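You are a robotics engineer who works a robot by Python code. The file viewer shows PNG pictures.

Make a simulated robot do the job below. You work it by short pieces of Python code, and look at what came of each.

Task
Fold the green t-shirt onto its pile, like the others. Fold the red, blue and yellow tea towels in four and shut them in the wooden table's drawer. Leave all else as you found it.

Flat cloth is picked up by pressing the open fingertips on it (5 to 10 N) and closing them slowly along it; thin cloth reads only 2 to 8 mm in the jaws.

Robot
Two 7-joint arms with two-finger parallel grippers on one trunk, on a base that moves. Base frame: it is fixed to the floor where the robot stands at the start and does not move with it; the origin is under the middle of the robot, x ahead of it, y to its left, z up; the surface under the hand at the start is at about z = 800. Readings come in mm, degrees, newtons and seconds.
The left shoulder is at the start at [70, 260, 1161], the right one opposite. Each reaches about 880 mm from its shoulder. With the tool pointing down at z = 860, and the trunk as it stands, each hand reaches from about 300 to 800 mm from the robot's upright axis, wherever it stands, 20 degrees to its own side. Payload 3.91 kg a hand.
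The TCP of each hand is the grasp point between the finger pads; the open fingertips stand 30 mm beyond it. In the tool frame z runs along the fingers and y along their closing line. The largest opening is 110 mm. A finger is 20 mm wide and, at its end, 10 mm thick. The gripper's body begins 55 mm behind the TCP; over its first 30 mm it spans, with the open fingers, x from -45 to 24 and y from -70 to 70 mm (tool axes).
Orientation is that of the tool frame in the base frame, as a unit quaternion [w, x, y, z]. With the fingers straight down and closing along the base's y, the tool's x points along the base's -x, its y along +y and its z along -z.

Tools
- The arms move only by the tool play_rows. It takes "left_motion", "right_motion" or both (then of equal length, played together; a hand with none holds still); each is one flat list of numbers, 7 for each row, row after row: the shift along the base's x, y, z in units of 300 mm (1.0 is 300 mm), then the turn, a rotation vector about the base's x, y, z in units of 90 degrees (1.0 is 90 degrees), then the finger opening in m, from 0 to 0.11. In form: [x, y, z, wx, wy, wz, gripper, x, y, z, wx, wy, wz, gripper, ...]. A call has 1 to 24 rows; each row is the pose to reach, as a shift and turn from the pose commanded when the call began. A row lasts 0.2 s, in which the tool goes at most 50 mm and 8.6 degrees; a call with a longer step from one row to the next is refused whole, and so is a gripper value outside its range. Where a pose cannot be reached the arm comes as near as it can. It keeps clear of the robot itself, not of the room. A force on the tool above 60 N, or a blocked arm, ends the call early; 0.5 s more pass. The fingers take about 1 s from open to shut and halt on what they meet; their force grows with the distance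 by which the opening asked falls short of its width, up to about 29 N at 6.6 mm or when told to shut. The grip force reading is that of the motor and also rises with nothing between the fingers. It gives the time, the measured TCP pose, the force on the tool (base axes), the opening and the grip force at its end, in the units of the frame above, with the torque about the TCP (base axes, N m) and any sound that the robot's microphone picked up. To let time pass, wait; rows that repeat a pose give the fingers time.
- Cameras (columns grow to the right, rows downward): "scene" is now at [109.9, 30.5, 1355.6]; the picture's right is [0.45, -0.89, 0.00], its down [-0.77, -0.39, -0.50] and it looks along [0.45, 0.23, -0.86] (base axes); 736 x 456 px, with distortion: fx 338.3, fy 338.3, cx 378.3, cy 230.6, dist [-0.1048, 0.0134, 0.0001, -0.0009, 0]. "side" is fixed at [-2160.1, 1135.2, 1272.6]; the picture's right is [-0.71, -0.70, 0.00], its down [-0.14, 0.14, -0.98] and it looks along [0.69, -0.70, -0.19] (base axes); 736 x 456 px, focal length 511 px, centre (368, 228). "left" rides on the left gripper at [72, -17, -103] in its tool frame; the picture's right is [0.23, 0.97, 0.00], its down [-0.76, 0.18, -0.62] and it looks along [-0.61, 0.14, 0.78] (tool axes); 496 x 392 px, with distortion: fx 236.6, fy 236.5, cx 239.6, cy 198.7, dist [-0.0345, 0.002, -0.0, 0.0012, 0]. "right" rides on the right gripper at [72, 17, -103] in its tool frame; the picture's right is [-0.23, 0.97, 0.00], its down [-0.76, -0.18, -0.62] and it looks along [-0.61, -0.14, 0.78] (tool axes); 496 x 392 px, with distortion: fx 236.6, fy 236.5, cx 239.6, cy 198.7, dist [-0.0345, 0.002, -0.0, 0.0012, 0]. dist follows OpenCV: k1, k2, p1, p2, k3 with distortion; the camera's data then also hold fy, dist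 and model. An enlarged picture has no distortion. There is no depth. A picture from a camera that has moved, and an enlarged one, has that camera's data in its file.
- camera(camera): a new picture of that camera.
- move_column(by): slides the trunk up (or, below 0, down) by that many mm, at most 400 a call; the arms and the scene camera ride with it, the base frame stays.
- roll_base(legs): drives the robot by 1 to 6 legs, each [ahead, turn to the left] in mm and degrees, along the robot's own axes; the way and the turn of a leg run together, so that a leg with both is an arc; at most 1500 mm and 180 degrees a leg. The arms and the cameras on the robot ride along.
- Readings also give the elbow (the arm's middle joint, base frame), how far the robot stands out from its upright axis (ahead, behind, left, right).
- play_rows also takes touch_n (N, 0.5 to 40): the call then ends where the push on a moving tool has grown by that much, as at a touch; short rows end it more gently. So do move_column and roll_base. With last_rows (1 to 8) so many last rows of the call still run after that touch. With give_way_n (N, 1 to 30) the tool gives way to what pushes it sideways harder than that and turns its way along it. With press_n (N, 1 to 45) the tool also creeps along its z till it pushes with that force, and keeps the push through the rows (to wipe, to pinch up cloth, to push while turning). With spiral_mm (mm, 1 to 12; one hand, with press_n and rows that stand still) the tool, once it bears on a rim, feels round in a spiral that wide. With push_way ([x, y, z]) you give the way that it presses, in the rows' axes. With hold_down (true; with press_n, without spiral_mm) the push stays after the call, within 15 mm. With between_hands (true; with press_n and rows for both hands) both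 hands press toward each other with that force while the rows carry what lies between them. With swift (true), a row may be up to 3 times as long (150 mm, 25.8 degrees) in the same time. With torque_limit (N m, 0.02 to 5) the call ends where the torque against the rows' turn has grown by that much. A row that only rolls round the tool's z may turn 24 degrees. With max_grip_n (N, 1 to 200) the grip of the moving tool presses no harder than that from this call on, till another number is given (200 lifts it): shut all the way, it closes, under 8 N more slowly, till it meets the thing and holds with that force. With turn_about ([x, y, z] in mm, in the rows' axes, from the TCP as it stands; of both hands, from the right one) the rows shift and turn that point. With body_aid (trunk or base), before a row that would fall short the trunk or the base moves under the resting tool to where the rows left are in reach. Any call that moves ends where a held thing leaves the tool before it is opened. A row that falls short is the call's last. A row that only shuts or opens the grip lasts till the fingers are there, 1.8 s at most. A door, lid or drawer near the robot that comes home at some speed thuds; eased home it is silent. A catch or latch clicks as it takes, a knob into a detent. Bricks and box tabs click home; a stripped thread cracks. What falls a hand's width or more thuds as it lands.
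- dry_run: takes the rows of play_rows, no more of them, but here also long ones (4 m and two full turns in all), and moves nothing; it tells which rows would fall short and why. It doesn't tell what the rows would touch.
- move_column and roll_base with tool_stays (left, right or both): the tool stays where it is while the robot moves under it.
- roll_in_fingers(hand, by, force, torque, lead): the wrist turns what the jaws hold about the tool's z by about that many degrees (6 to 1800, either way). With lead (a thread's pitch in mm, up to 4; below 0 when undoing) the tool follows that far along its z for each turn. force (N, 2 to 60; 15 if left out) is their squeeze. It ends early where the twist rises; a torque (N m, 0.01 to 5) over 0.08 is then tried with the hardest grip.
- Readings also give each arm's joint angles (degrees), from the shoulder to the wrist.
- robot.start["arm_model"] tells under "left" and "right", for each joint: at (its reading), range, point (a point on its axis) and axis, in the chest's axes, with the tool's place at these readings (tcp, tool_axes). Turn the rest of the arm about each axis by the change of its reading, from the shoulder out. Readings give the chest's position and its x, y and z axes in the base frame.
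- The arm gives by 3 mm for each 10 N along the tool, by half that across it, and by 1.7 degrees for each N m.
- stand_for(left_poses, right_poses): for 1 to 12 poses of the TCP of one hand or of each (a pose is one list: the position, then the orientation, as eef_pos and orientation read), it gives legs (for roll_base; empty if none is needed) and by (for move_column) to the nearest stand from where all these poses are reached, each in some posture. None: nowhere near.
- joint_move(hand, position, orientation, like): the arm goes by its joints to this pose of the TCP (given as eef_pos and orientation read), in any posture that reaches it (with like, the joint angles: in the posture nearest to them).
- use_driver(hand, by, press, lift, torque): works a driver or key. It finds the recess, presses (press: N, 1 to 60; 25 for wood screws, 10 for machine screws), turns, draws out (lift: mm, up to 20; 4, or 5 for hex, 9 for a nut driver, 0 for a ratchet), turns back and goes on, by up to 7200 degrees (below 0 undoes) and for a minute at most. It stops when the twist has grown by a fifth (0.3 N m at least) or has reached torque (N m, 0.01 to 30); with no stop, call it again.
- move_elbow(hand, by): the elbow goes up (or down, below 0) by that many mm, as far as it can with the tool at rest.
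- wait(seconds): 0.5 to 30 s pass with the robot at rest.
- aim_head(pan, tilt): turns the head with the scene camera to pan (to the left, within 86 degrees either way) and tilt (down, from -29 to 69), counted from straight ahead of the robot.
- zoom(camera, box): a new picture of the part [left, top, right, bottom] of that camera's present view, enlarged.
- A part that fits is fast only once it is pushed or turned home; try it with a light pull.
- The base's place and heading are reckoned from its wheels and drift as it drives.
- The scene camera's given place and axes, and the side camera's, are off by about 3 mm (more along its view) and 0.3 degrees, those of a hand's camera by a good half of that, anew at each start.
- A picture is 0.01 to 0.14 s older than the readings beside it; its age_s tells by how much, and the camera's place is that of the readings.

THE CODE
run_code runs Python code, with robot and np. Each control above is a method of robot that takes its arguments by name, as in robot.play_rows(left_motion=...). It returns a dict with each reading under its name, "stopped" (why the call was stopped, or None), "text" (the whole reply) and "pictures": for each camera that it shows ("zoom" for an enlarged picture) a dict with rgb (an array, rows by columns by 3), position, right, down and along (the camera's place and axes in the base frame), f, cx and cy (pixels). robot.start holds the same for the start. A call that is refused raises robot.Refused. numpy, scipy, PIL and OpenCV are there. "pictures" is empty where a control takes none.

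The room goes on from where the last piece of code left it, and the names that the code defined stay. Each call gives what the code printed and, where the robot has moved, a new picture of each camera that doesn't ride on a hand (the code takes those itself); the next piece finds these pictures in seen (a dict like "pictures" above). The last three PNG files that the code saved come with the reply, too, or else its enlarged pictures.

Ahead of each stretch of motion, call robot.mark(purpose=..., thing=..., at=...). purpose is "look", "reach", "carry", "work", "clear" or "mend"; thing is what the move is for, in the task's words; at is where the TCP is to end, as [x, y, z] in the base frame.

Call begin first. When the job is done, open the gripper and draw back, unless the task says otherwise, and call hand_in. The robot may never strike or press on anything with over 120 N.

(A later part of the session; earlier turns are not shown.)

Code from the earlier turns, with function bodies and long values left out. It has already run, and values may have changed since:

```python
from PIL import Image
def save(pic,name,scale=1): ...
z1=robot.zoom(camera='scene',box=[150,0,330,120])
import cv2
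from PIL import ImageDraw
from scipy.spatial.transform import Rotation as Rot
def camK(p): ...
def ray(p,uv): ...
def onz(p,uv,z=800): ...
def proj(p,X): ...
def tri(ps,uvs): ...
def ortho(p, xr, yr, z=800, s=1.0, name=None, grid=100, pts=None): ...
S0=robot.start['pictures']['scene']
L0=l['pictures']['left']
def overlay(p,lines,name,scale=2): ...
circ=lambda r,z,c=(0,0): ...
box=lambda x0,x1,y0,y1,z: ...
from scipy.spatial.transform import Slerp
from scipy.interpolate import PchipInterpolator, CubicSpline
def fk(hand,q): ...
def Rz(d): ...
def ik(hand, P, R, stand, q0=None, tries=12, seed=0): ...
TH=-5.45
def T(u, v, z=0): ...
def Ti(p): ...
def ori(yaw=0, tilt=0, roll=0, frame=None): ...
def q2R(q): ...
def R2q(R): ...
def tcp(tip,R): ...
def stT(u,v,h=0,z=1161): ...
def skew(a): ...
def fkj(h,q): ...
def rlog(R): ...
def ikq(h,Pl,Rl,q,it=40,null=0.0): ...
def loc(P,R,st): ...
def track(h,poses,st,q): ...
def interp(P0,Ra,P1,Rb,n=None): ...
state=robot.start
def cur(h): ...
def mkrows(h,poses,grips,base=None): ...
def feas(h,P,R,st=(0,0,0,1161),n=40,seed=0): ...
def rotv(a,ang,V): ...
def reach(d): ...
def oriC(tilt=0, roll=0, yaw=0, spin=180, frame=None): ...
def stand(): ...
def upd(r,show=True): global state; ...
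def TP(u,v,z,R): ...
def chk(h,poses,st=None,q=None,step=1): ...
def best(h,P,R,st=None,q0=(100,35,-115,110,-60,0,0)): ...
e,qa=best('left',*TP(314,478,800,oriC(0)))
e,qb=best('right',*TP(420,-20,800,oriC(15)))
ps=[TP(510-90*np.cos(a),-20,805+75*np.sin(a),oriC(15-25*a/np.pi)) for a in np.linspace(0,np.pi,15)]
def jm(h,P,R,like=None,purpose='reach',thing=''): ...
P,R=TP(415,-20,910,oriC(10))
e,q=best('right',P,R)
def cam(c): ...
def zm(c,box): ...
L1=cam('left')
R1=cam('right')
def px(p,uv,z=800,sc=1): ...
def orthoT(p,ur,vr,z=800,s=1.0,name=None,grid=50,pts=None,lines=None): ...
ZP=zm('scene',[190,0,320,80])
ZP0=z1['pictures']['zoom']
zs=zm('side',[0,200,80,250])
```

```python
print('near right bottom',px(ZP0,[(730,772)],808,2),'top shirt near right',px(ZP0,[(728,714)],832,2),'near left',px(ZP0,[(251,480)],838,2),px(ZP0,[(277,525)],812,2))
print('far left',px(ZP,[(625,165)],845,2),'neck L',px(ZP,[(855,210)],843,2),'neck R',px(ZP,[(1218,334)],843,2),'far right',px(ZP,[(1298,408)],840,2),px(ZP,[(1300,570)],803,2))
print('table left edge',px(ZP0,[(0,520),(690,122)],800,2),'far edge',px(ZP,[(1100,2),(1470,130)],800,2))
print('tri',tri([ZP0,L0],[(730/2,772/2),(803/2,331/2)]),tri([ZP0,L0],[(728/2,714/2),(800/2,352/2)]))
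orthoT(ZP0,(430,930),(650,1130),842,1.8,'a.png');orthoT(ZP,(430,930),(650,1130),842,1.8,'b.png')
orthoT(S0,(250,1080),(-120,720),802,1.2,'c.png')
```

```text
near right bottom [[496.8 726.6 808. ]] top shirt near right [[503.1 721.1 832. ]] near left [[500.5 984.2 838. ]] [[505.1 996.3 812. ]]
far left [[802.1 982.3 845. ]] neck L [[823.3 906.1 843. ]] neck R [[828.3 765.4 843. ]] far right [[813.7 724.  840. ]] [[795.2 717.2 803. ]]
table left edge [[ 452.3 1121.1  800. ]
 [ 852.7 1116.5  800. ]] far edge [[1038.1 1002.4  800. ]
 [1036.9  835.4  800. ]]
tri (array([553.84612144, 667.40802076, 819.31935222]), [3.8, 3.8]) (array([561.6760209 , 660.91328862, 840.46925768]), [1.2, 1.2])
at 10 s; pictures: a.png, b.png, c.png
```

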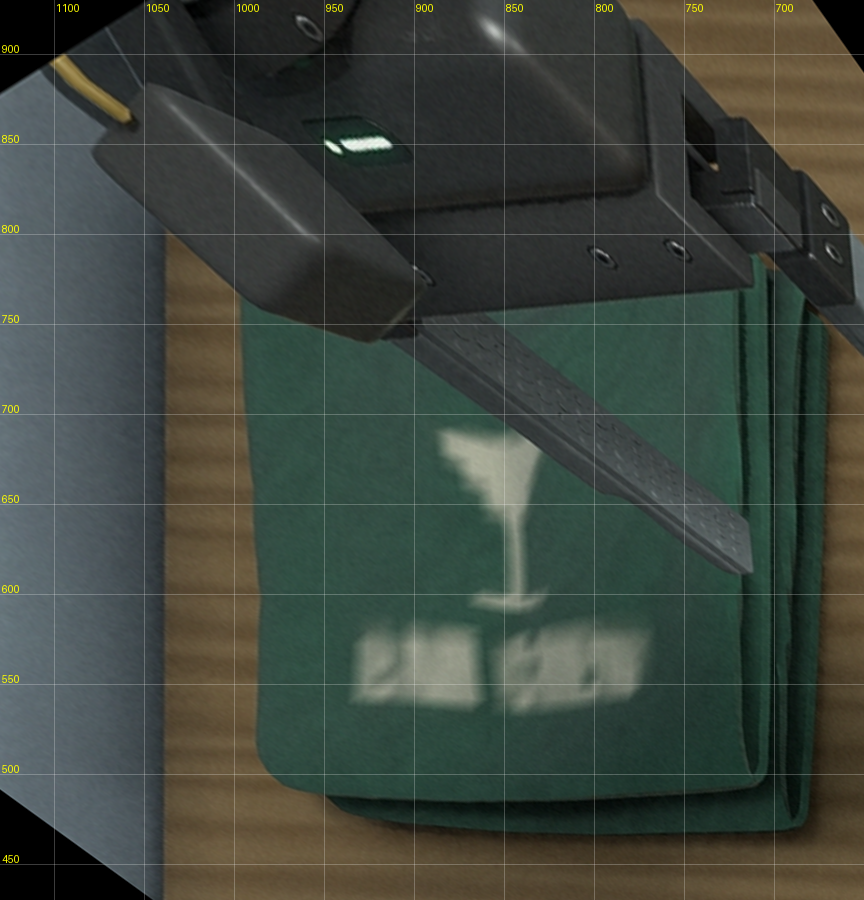

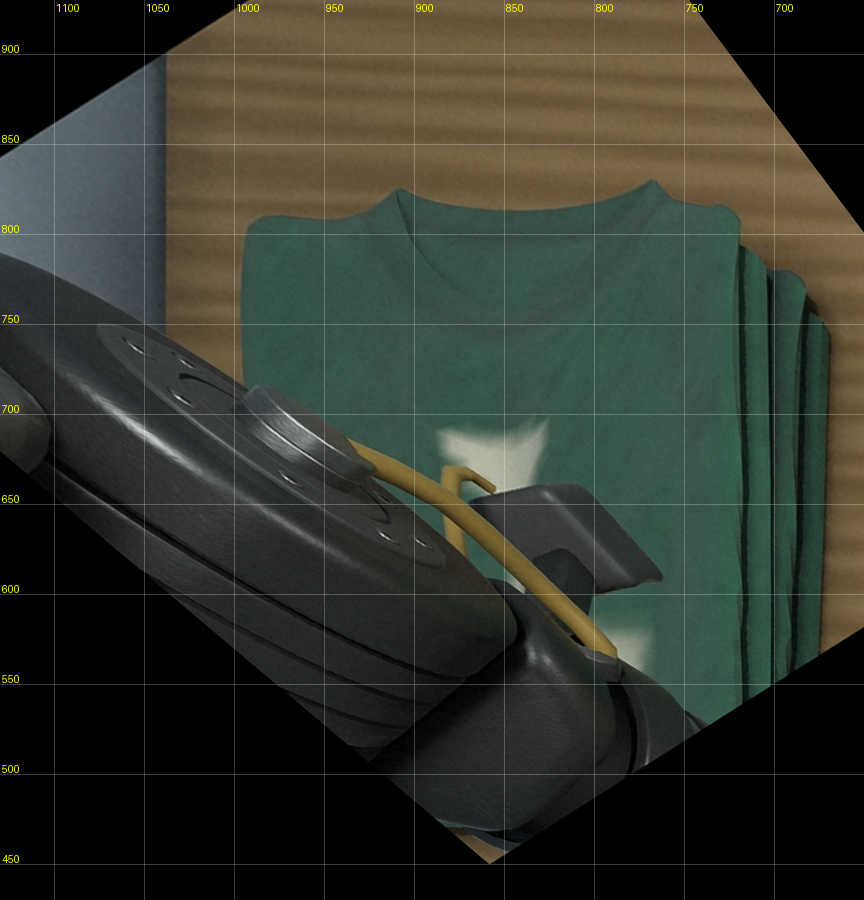

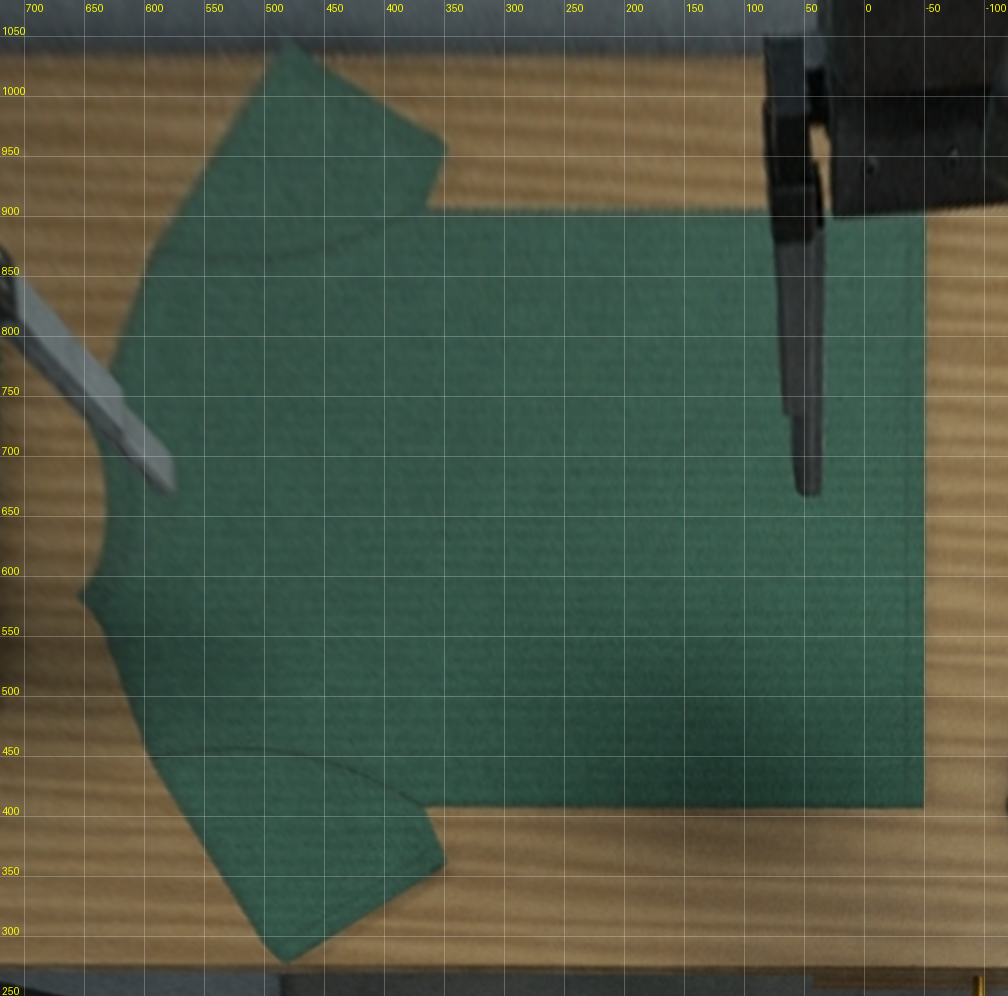

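```python
def tipT(h):
    P,R=cur(h);return Ti(P+30*R[:,2])
def gap(h): return state[h+'_finger_gap']
GC={'left':110.,'right':110.}   # last commanded openings
def path(ways,step=35,astep=7,ease=True,n=None):
    """ways: {hand:[(tip_uvz,R,grip),...]} (same count for both hands); starts from the present pose. returns {hand:(poses,grips)}"""
    W={}
    for h,w in ways.items():
        P,R=cur(h);W[h]=[(tipT(h),R,GC[h])]+[(np.array(a[0],float),a[1],a[2]) for a in w]
    m=len(next(iter(W.values())));seg=[]
    for i in range(m-1):
        d=0.05
        for w in W.values():
            d=max(d,np.linalg.norm(tcp(T(*w[i+1][0]),w[i+1][1])-tcp(T(*w[i][0]),w[i][1]))/step,np.degrees(Rot.from_matrix(w[i+1][1]@w[i][1].T).magnitude())/astep,abs(w[i+1][2]-w[i][2])/30)
        seg.append(d)
    t=np.r_[0,np.cumsum(seg)];tot=t[-1]
    k=n or int(np.ceil(tot))+(2 if ease else 0)
    while True:
        s=np.linspace(0,1,k+1)[1:]
        if ease:
            a=min(2.0/k,0.5);v=1/(1-a)
            s=np.where(s<a,v*s*s/(2*a),np.where(s>1-a,1-v*(1-s)**2/(2*a),v*(s-a/2)))
        tt=np.clip(s*tot,0,tot);out={};ok=True
        for h,w in W.items():
            X=PchipInterpolator(t,np.array([a[0] for a in w]))(tt)
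            Rs=Slerp(t,Rot.from_matrix(np.array([a[1] for a in w])))(tt).as_matrix()
            g=np.interp(tt,t,[a[2] for a in w])
            ps=[(tcp(T(*x),R),R) for x,R in zip(X,Rs)];out[h]=(ps,list(g))
            pp=[cur(h)]+ps
            for a,b in zip(pp[:-1],pp[1:]):
                if np.linalg.norm(a[0]-b[0])>48 or np.degrees(Rot.from_matrix(b[1]@a[1].T).magnitude())>8.3: ok=False
        if ok: return out
        k+=1
def dry(pl):
    n=len(next(iter(pl.values()))[0]);idx=np.unique(np.round(np.linspace(0,n-1,min(n,24))).astype(int))
    kw={h+'_motion':mkrows(h,[ps[i] for i in idx],[g[i] for i in idx]) for h,(ps,g) in pl.items()}
    t=robot.dry_run(**kw)['text'];print('dry(%d rows):'%n,t);return t
def play(pl,purpose,thing,show=True,**kw):
    n=len(next(iter(pl.values()))[0]);hs=list(pl)
    robot.mark(purpose=purpose,thing=thing,at=[float(a) for a in pl[hs[-1]][0][-1][0]])
    nc=int(np.ceil(n/24));cut=np.round(np.linspace(0,n,nc+1)).astype(int)
    for i,j in zip(cut[:-1],cut[1:]):
        a={h+'_motion':mkrows(h,ps[i:j],g[i:j]) for h,(ps,g) in pl.items()}
        r=robot.play_rows(**a,**kw)
        for h,(ps,g) in pl.items(): GC[h]=g[j-1]
        upd(r,show and (j==n or r['stopped'] is not None))
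        if r['stopped']: break
    return r
def pinch(shifts,thing,press=7,pre=4,nclose=8,post=2,purpose='reach'):
    """shifts: {hand: (du,dv)} shift of the hand while the fingers close"""
    pl={}
    for h,sh in shifts.items():
        P,R=cur(h);g0=GC[h];ps=[(P,R)]*pre;g=[g0]*pre
        for s in np.linspace(0,1,nclose+1)[1:]: ps.append((P+T(sh[0]*s,sh[1]*s,0),R));g.append(g0*(1-s))
        ps+=[ps[-1]]*post;g+=[0]*post;pl[h]=(ps,g)
    return play(pl,purpose,thing,press_n=press)
pl=path({'left':[((308,465,850),oriC(0),42),((308,465,809),oriC(0),42)],'right':[((419,-13,850),oriC(10),42),((419,-13,809),oriC(10),42)]},step=25)
play(pl,'reach','green t-shirt, near sleeve and hem corner')
L1=cam('left');R1=cam('right');save(L1,'l.png',2);save(R1,'r.png',2)
```

```text
t=11.9 stopped: None | base uv [-1.  0.] hd 5.4 chest z 1161.4
   left tip uvz [307.8 465.3 808.6] F [0.1, 0.0, 0.1] gap 42.4 grip 0.1 q [ 110   69 -131  129  -69   -8  -40]
   right tip uvz [419.1 -12.5 809. ] F [0.0, 0.0, 0.3] gap 42.0 grip 0.1 q [ 103   -1 -120  119  -63  -11   32]
   ["left joints allow a turn about the tool's z of: [130.0, -210.0]", "right joints allow a turn about the tool's z of: [140.0, -210.0]"]
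at 12 s; pictures: scene, side, l.png, r.png
```

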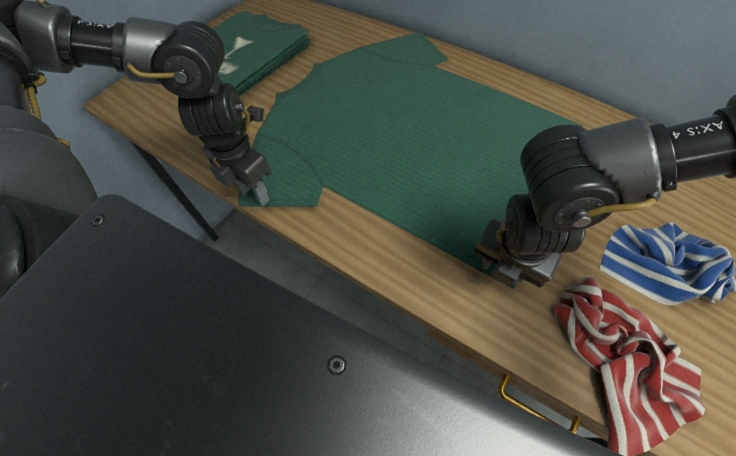

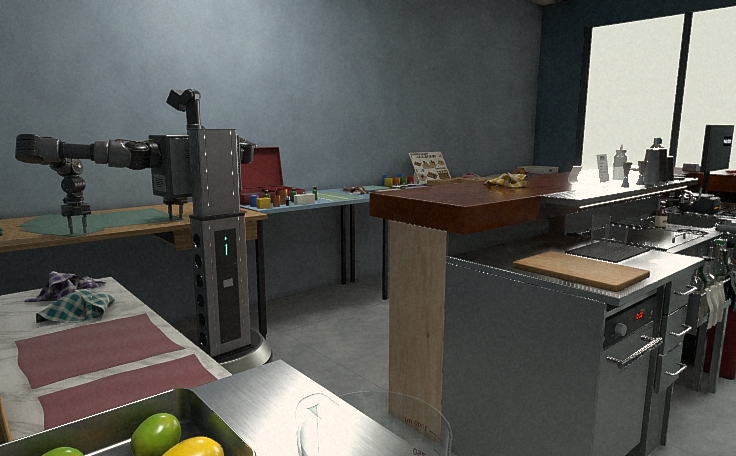

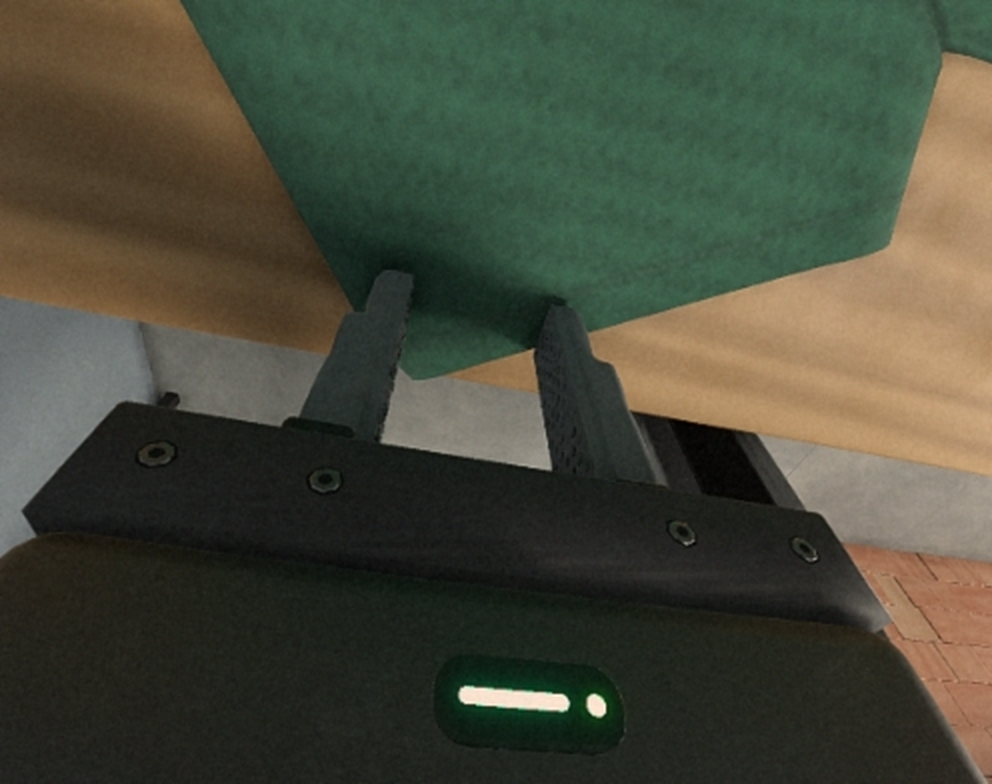

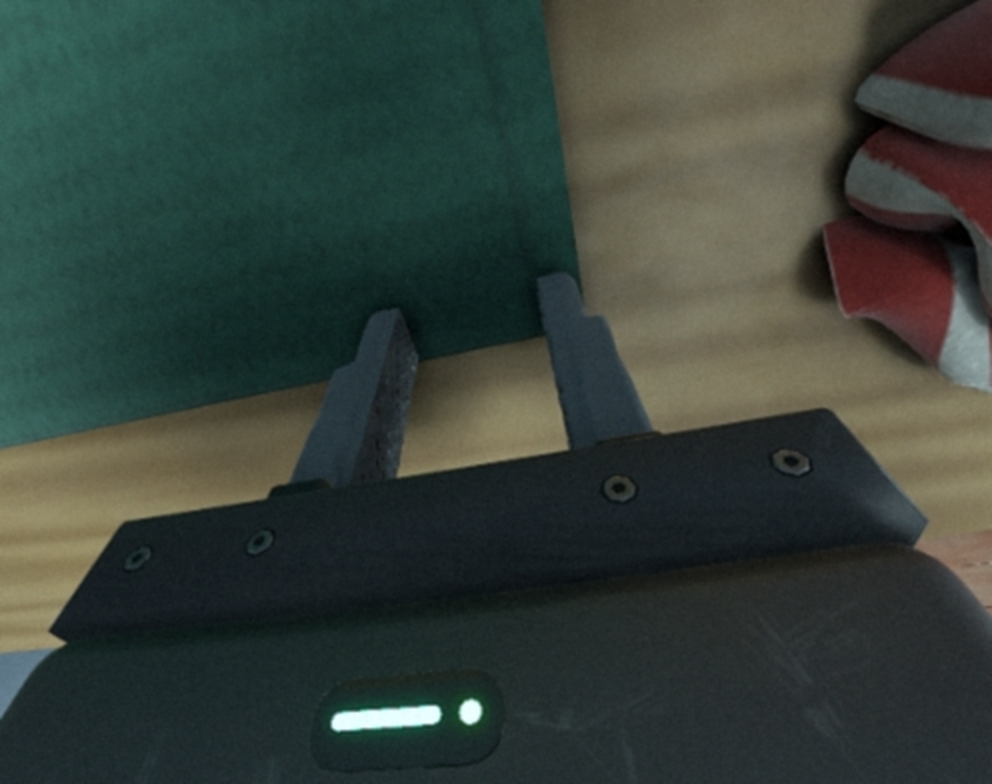

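```python
r=pinch({'left':(0,-18),'right':(0,18)},'green t-shirt, near sleeve and hem corner',pre=6)
L1=cam('left');R1=cam('right');save(L1,'l.png',2);save(R1,'r.png',2)
```

```text
t=15.3 stopped: None | base uv [-1.  0.] hd 5.4 chest z 1161.5
   left tip uvz [307.9 446.9 802.5] F [0.2, 1.9, 8.6] gap 4.4 grip 5.4 q [ 107   67 -130  131  -67  -11  -36]
   right tip uvz [420.7   4.  803.8] F [0.0, -2.0, 7.7] gap 4.4 grip 3.5 q [ 102   -3 -120  116  -63  -11   32]
   ["left joints allow a turn about the tool's z of: [130.0, -200.0]", "right joints allow a turn about the tool's z of: [140.0, -210.0]"]
at 15 s; pictures: scene, side, l.png, r.png
```

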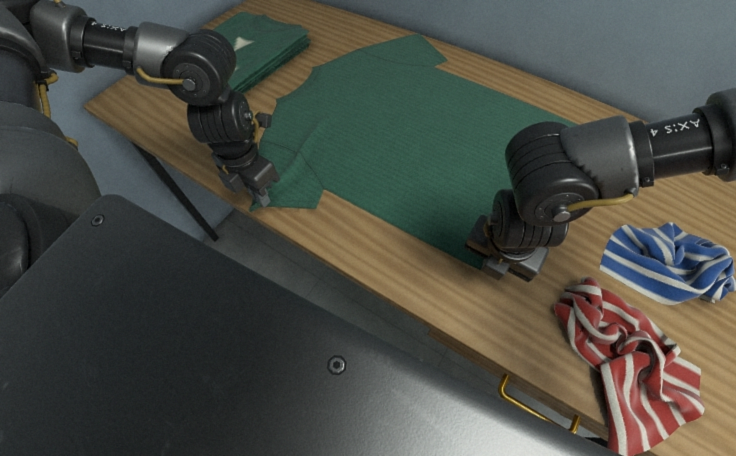

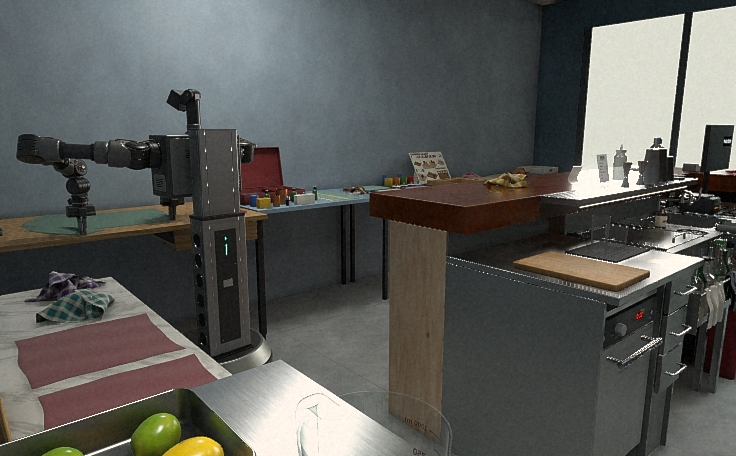

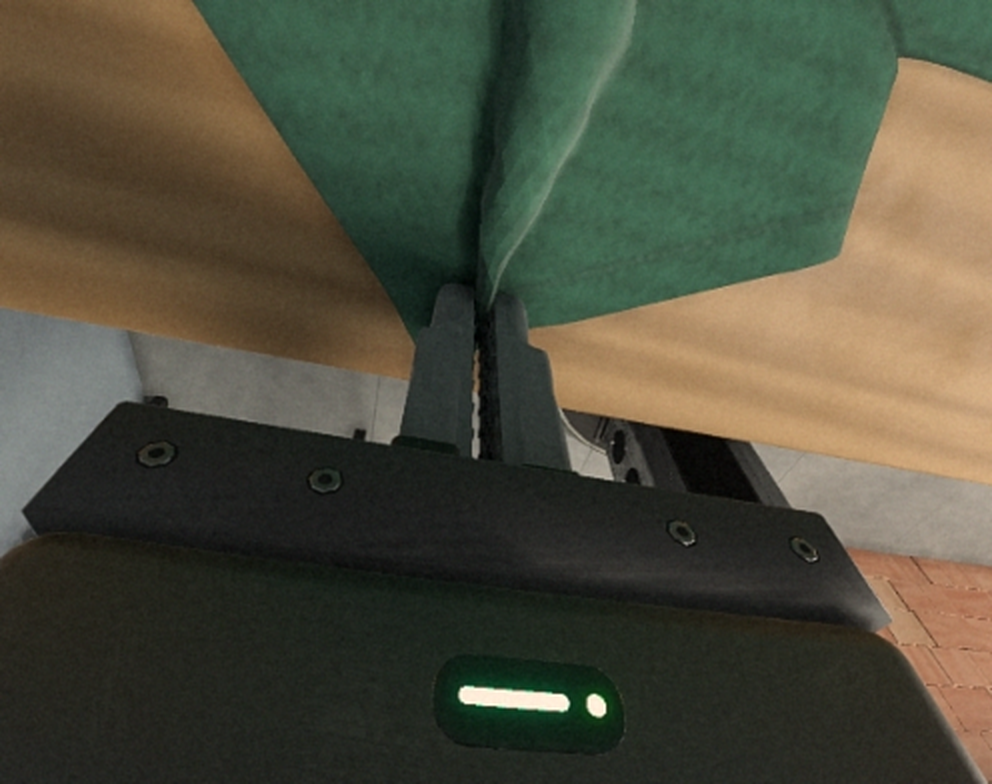

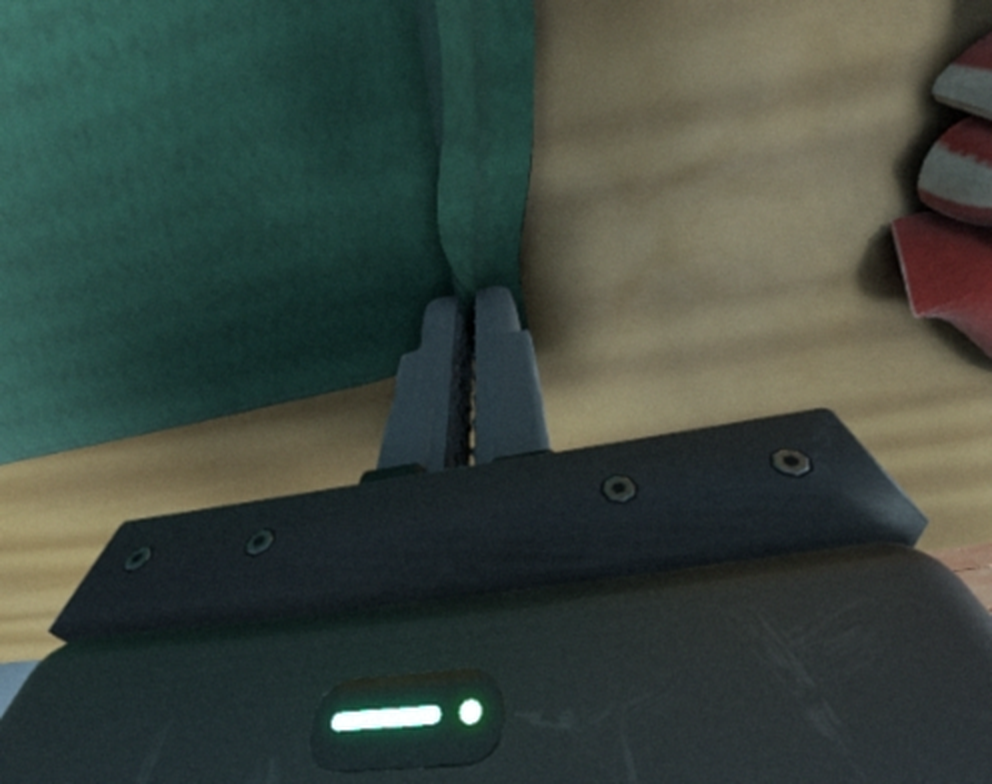

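```python
def arc(p0,p1,hh,Ra,Rb,a0,a1,n,g=0):
    sl=Slerp([0,1],Rot.from_matrix(np.array([Ra,Rb])));p0=np.array(p0,float);p1=np.array(p1,float);o=[]
    for a in np.linspace(a0,a1,n+1)[1:]:
        s=(1-np.cos(np.radians(a)))/2;s=0.75*s+0.25*a/180
        o.append((p0+(p1-p0)*s+np.array([0,0,hh*np.sin(np.radians(a))]),sl(a/180).as_matrix(),g))
    return o
LA=((308,447,803),(712,449,816),170,oriC(0),oriC(17));RA=((421,4,804),(607,2,814),80,oriC(10),oriC(-12))
pl=path({'left':arc(*LA,0,160,8),'right':arc(*RA,0,160,8)},step=28)
dry(pl)
```

```text
dry(20 rows): every row is in reach
at 15 s; pictures: scene, side
```

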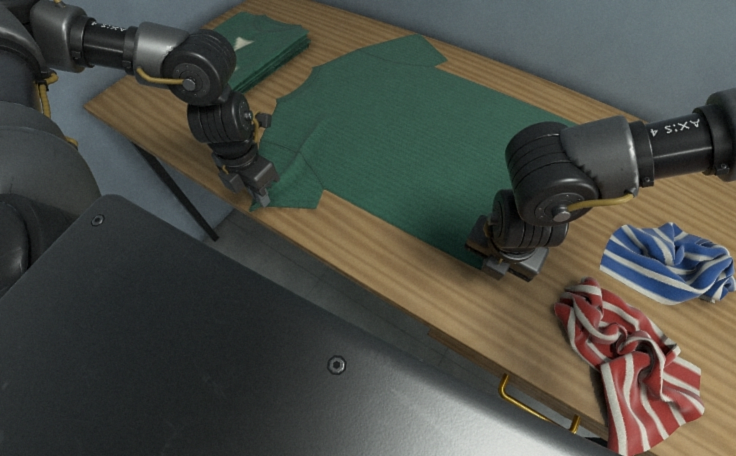

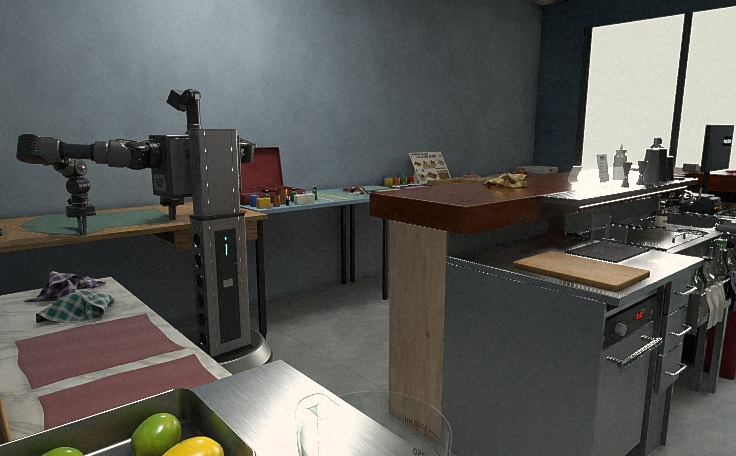

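```python
play(pl,'work','green t-shirt, near side fold')
S=cam('scene');orthoT(S,(250,1080),(-150,720),805,1.1,'a.png')
save(zm('scene',[230,20,600,290]),'b.png',2);save(zm('side',[0,180,200,260]),'c.png',2)
```

```text
t=19.8 stopped: None | base uv [-1.  0.] hd 5.4 chest z 1161.8
   left tip uvz [691.7 448.6 870.4] F [-0.3, 0.0, 0.1] gap 4.4 grip 5.0 q [ 100   26 -126   50  -56   21  -64]
   right tip uvz [597.1   2.9 838.5] F [0.0, 0.2, 0.2] gap 4.0 grip 3.2 q [ 100   -7 -130   56  -62   40  -19]
   ["left joints allow a turn about the tool's z of: [120.0, -270.0]", "right joints allow a turn about the tool's z of: [200.0, -170.0]"]
at 20 s; pictures: scene, side, a.png, b.png, c.png
```

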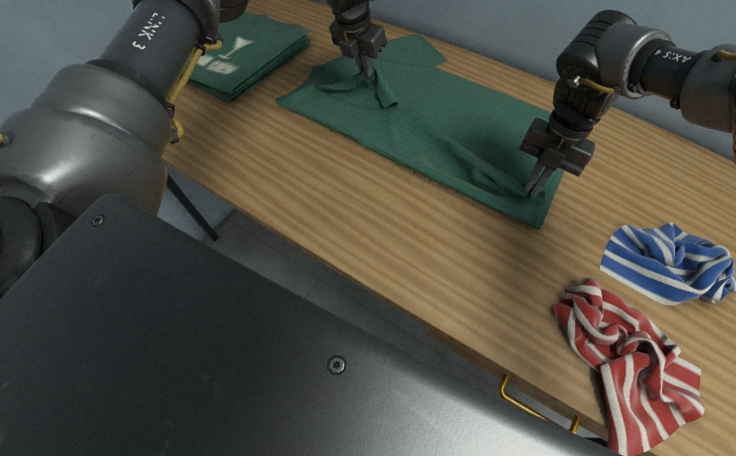

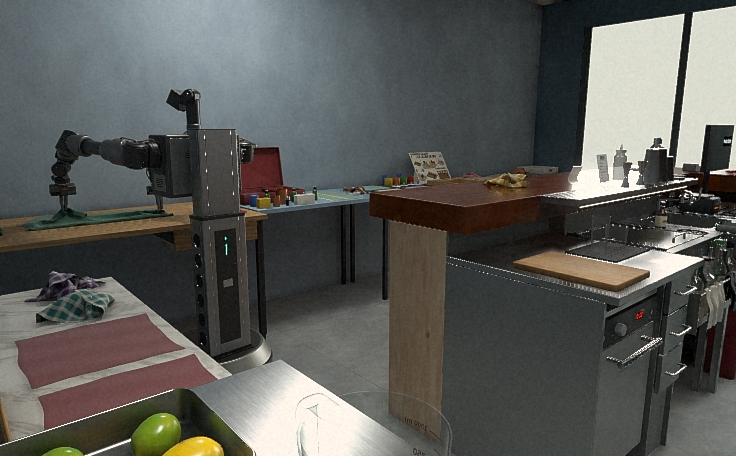

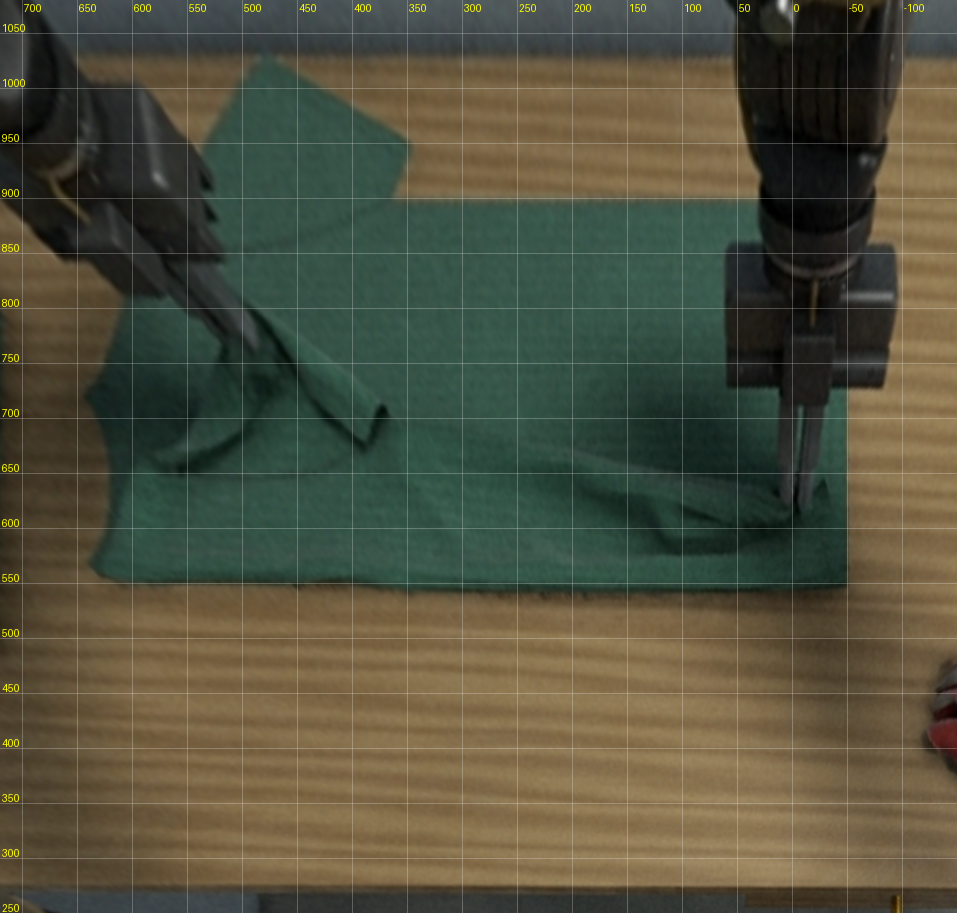

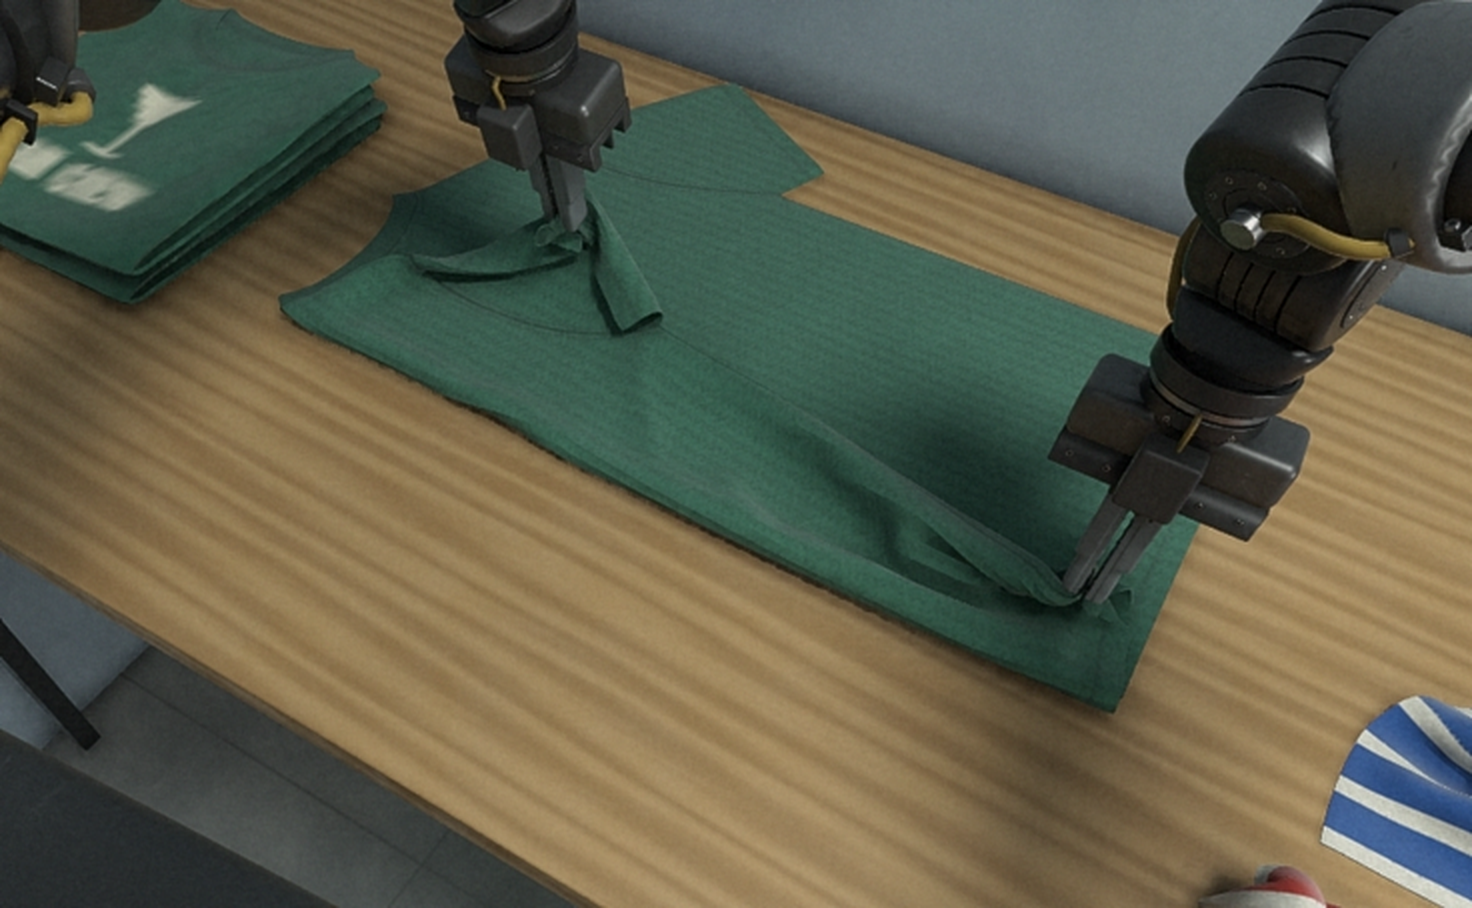

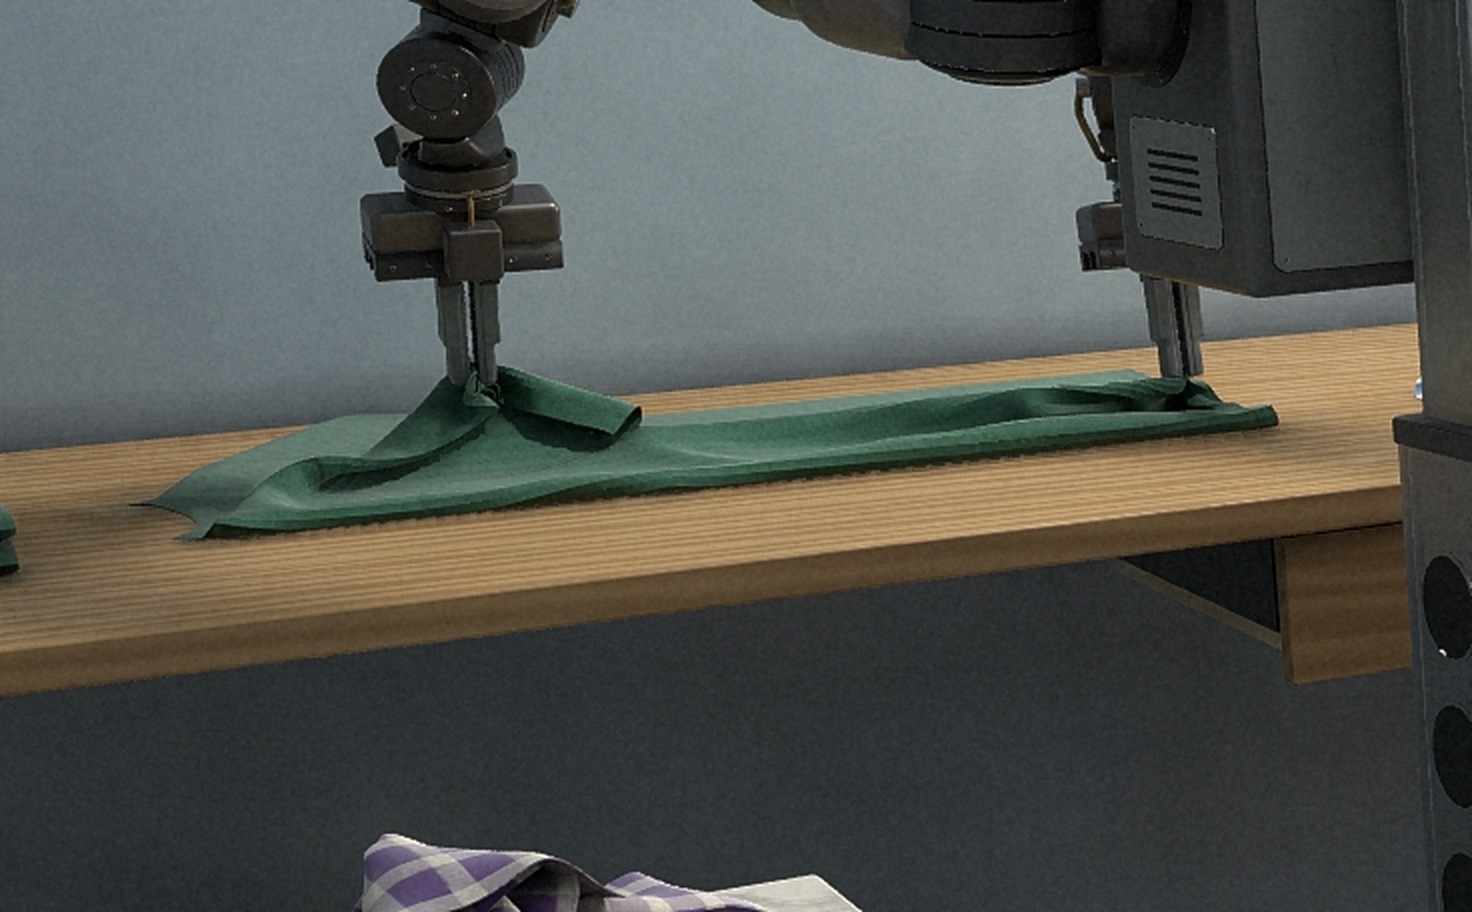

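```python
pl=path({'left':[((590,449,960),oriC(10),0),((480,449,1000),oriC(5),0),((440,449,965),oriC(0),0)],
         'right':[((545,2,880),oriC(0),0),((490,2,897),oriC(0),0),((465,2,878),oriC(0),0)]},step=28)
dry(pl)
play(pl,'mend','green t-shirt, near side fold')
S=cam('scene');orthoT(S,(250,1080),(-150,720),803,1.1,'a.png')
save(zm('scene',[200,20,570,290]),'b.png',2);save(zm('side',[0,170,200,250]),'c.png',2)
```

```text
dry(13 rows): every row is in reach
t=23.5 stopped: None | base uv [-1.  0.] hd 5.4 chest z 1161.4
   left tip uvz [440.  449.  965.2] F [0.1, 0.0, -0.4] gap 4.4 grip 5.0 q [ 127   51 -127  109  -76   18  -43]
   right tip uvz [465.2   2.2 877.9] F [-0.1, 0.2, 0.3] gap 4.0 grip 2.6 q [ 108    4 -114  105  -64   12   15]
   ["left joints allow a turn about the tool's z of: [130.0, -210.0]", "right joints allow a turn about the tool's z of: [160.0, -200.0]"]
at 25 s; pictures: scene, side, a.png, b.png, c.png
```

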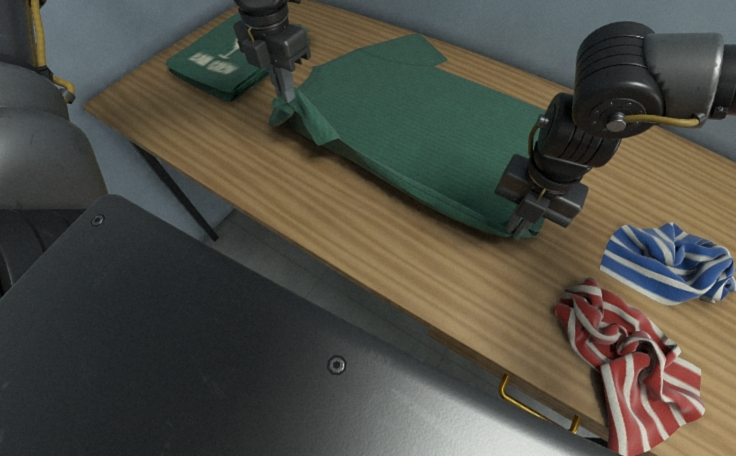

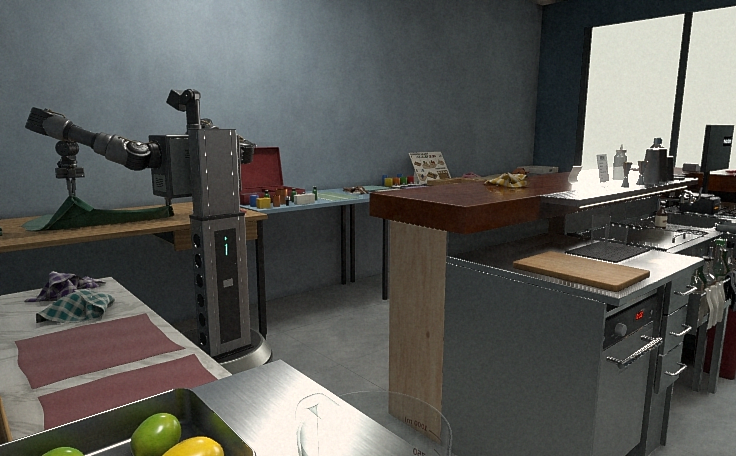

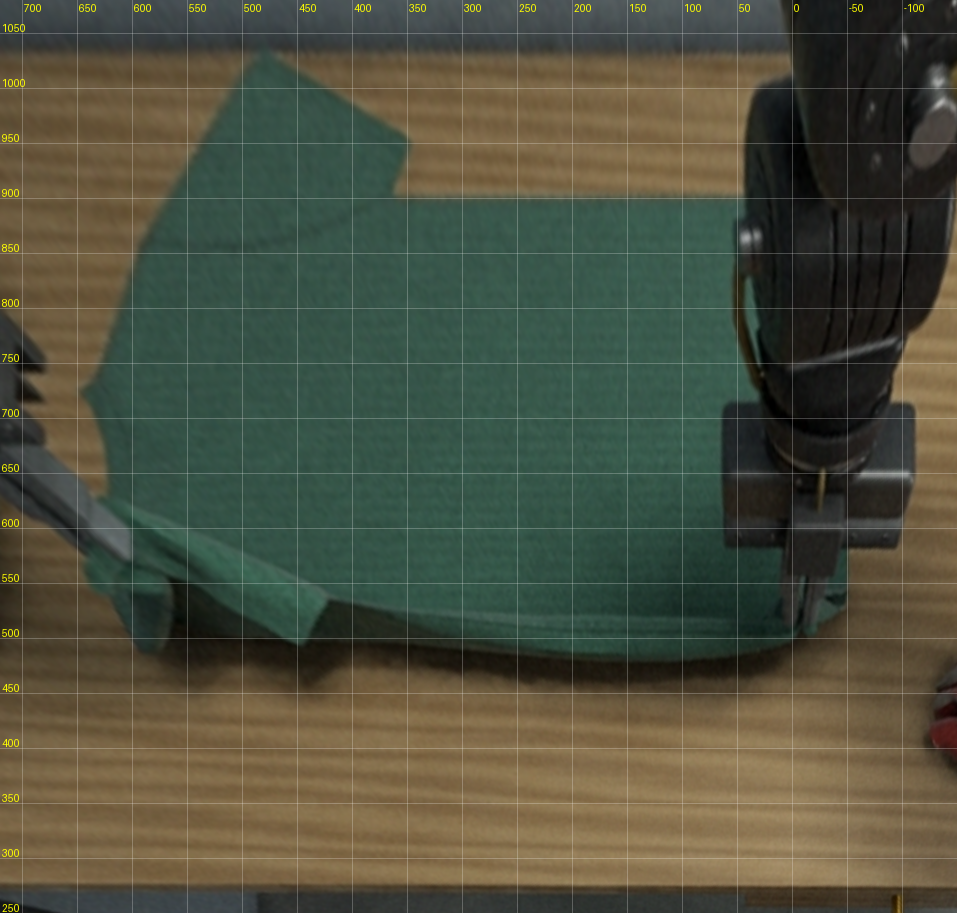

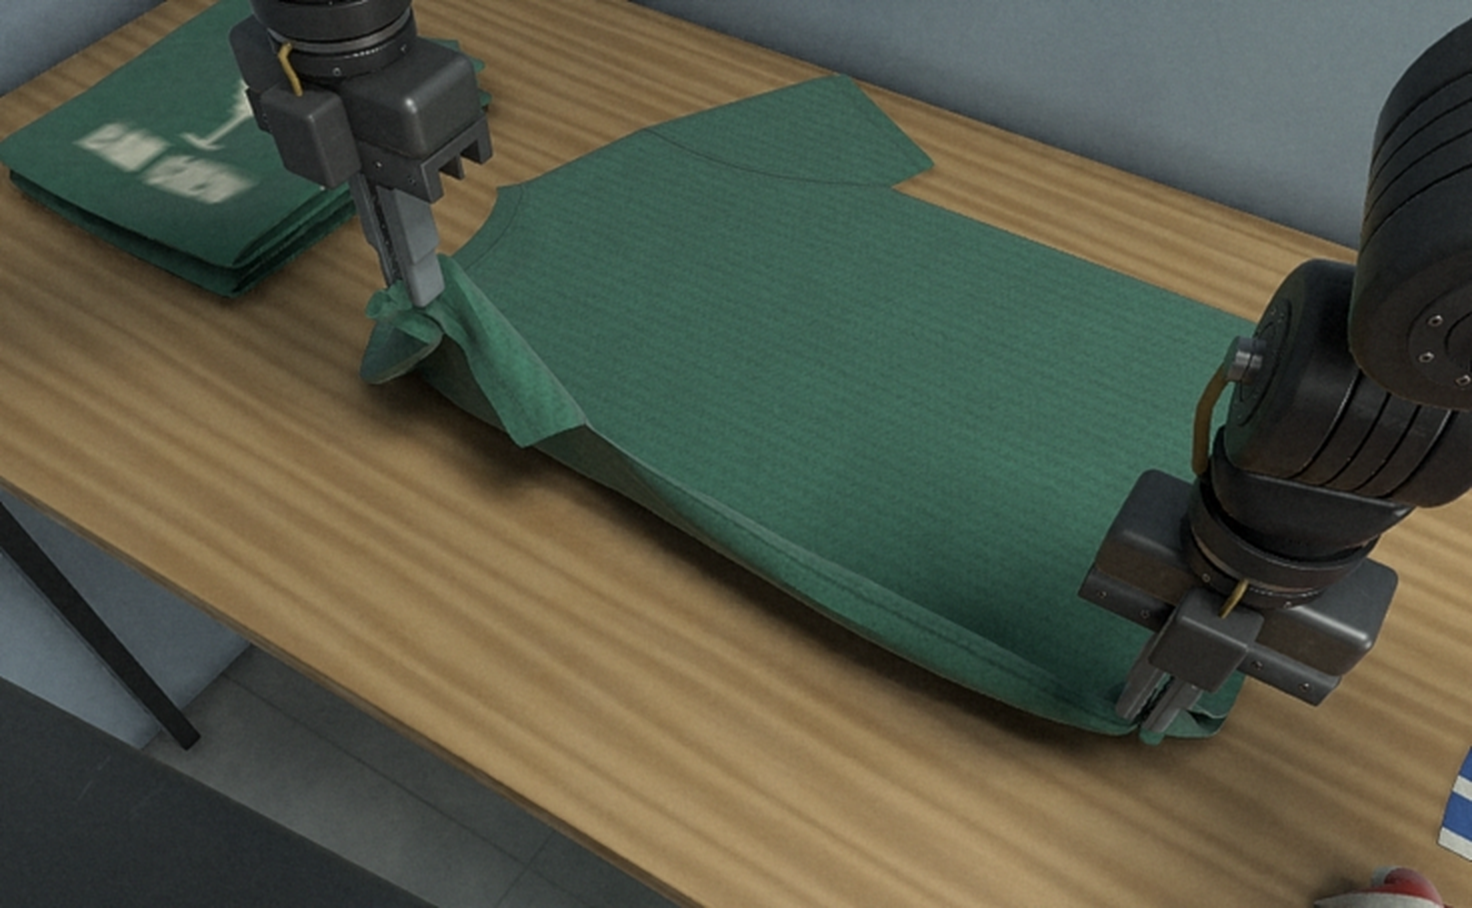

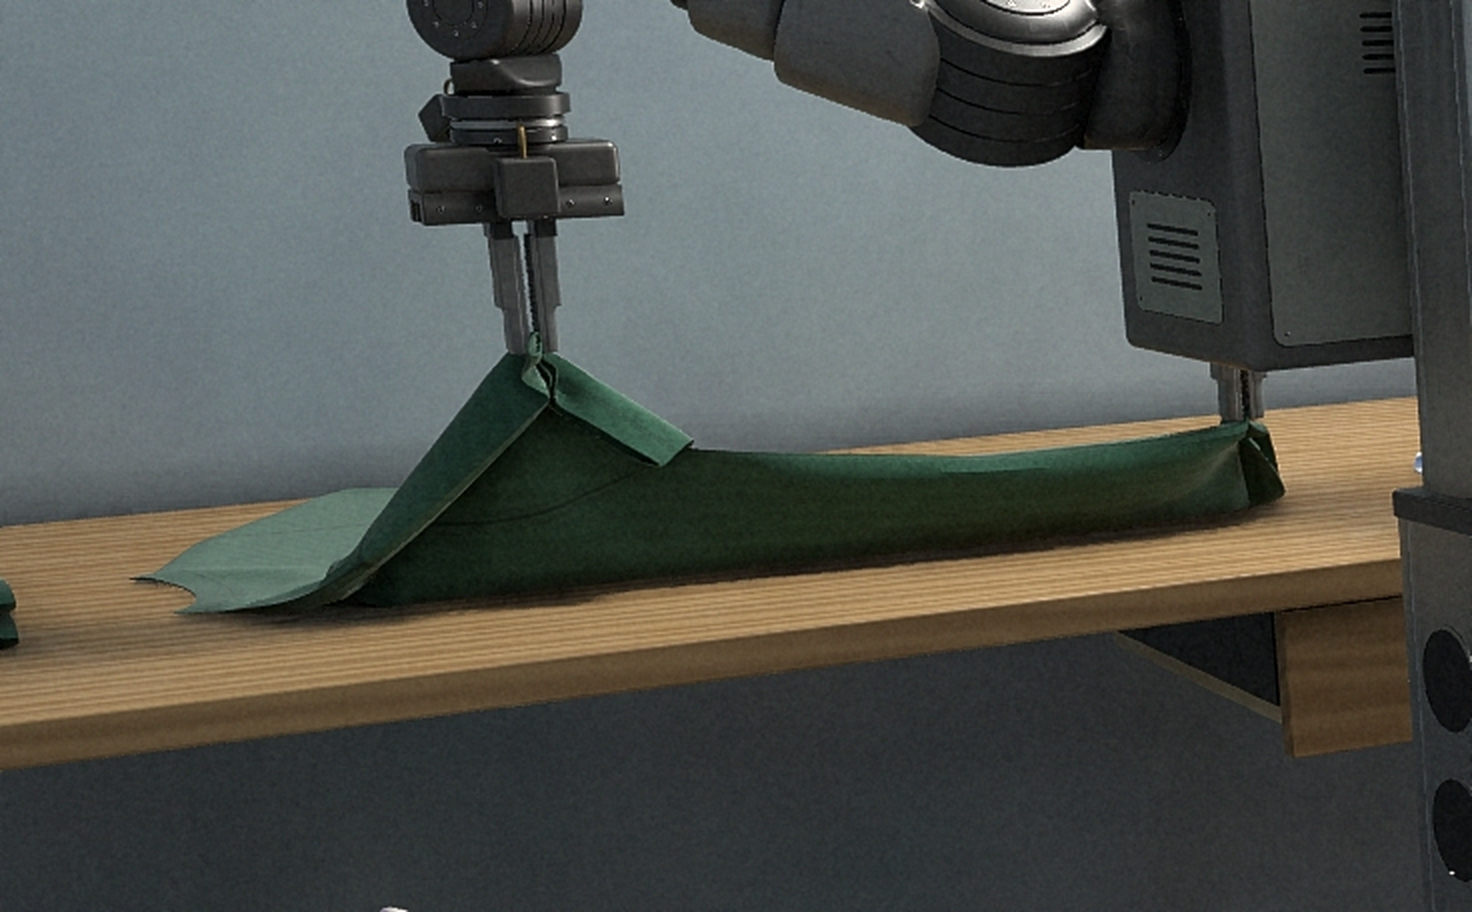

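```python
pl=path({'left':[((520,449,940),oriC(0),0),((595,449,890),oriC(0),0),((635,449,848),oriC(0),0)],
         'right':[((510,0,864),oriC(-8),0),((540,-2,843),oriC(-16),0),((553,-3,828),oriC(-22),0)]},step=25)
dry(pl)
play(pl,'work','green t-shirt, near side fold')
S=cam('scene');orthoT(S,(250,1080),(-150,720),805,1.1,'a.png')
save(zm('scene',[230,20,600,290]),'b.png',2);save(zm('side',[0,180,200,260]),'c.png',2)
```

```text
dry(12 rows): every row is in reach
t=27.5 stopped: None | base uv [-1.  0.] hd 5.4 chest z 1161.8
   left tip uvz [635.1 448.8 848.8] F [0.2, 0.4, -0.2] gap 4.4 grip 5.3 q [  98   21 -131   42  -68   33  -71]
   right tip uvz [553.2  -2.8 828.2] F [0.2, 0.6, 0.4] gap 4.0 grip 3.2 q [  98   -8 -134   54  -65   52  -22]
   ["left joints allow a turn about the tool's z of: [110.0, -260.0]", "right joints allow a turn about the tool's z of: [210.0, -170.0]"]
at 28 s; pictures: scene, side, a.png, b.png, c.png
```

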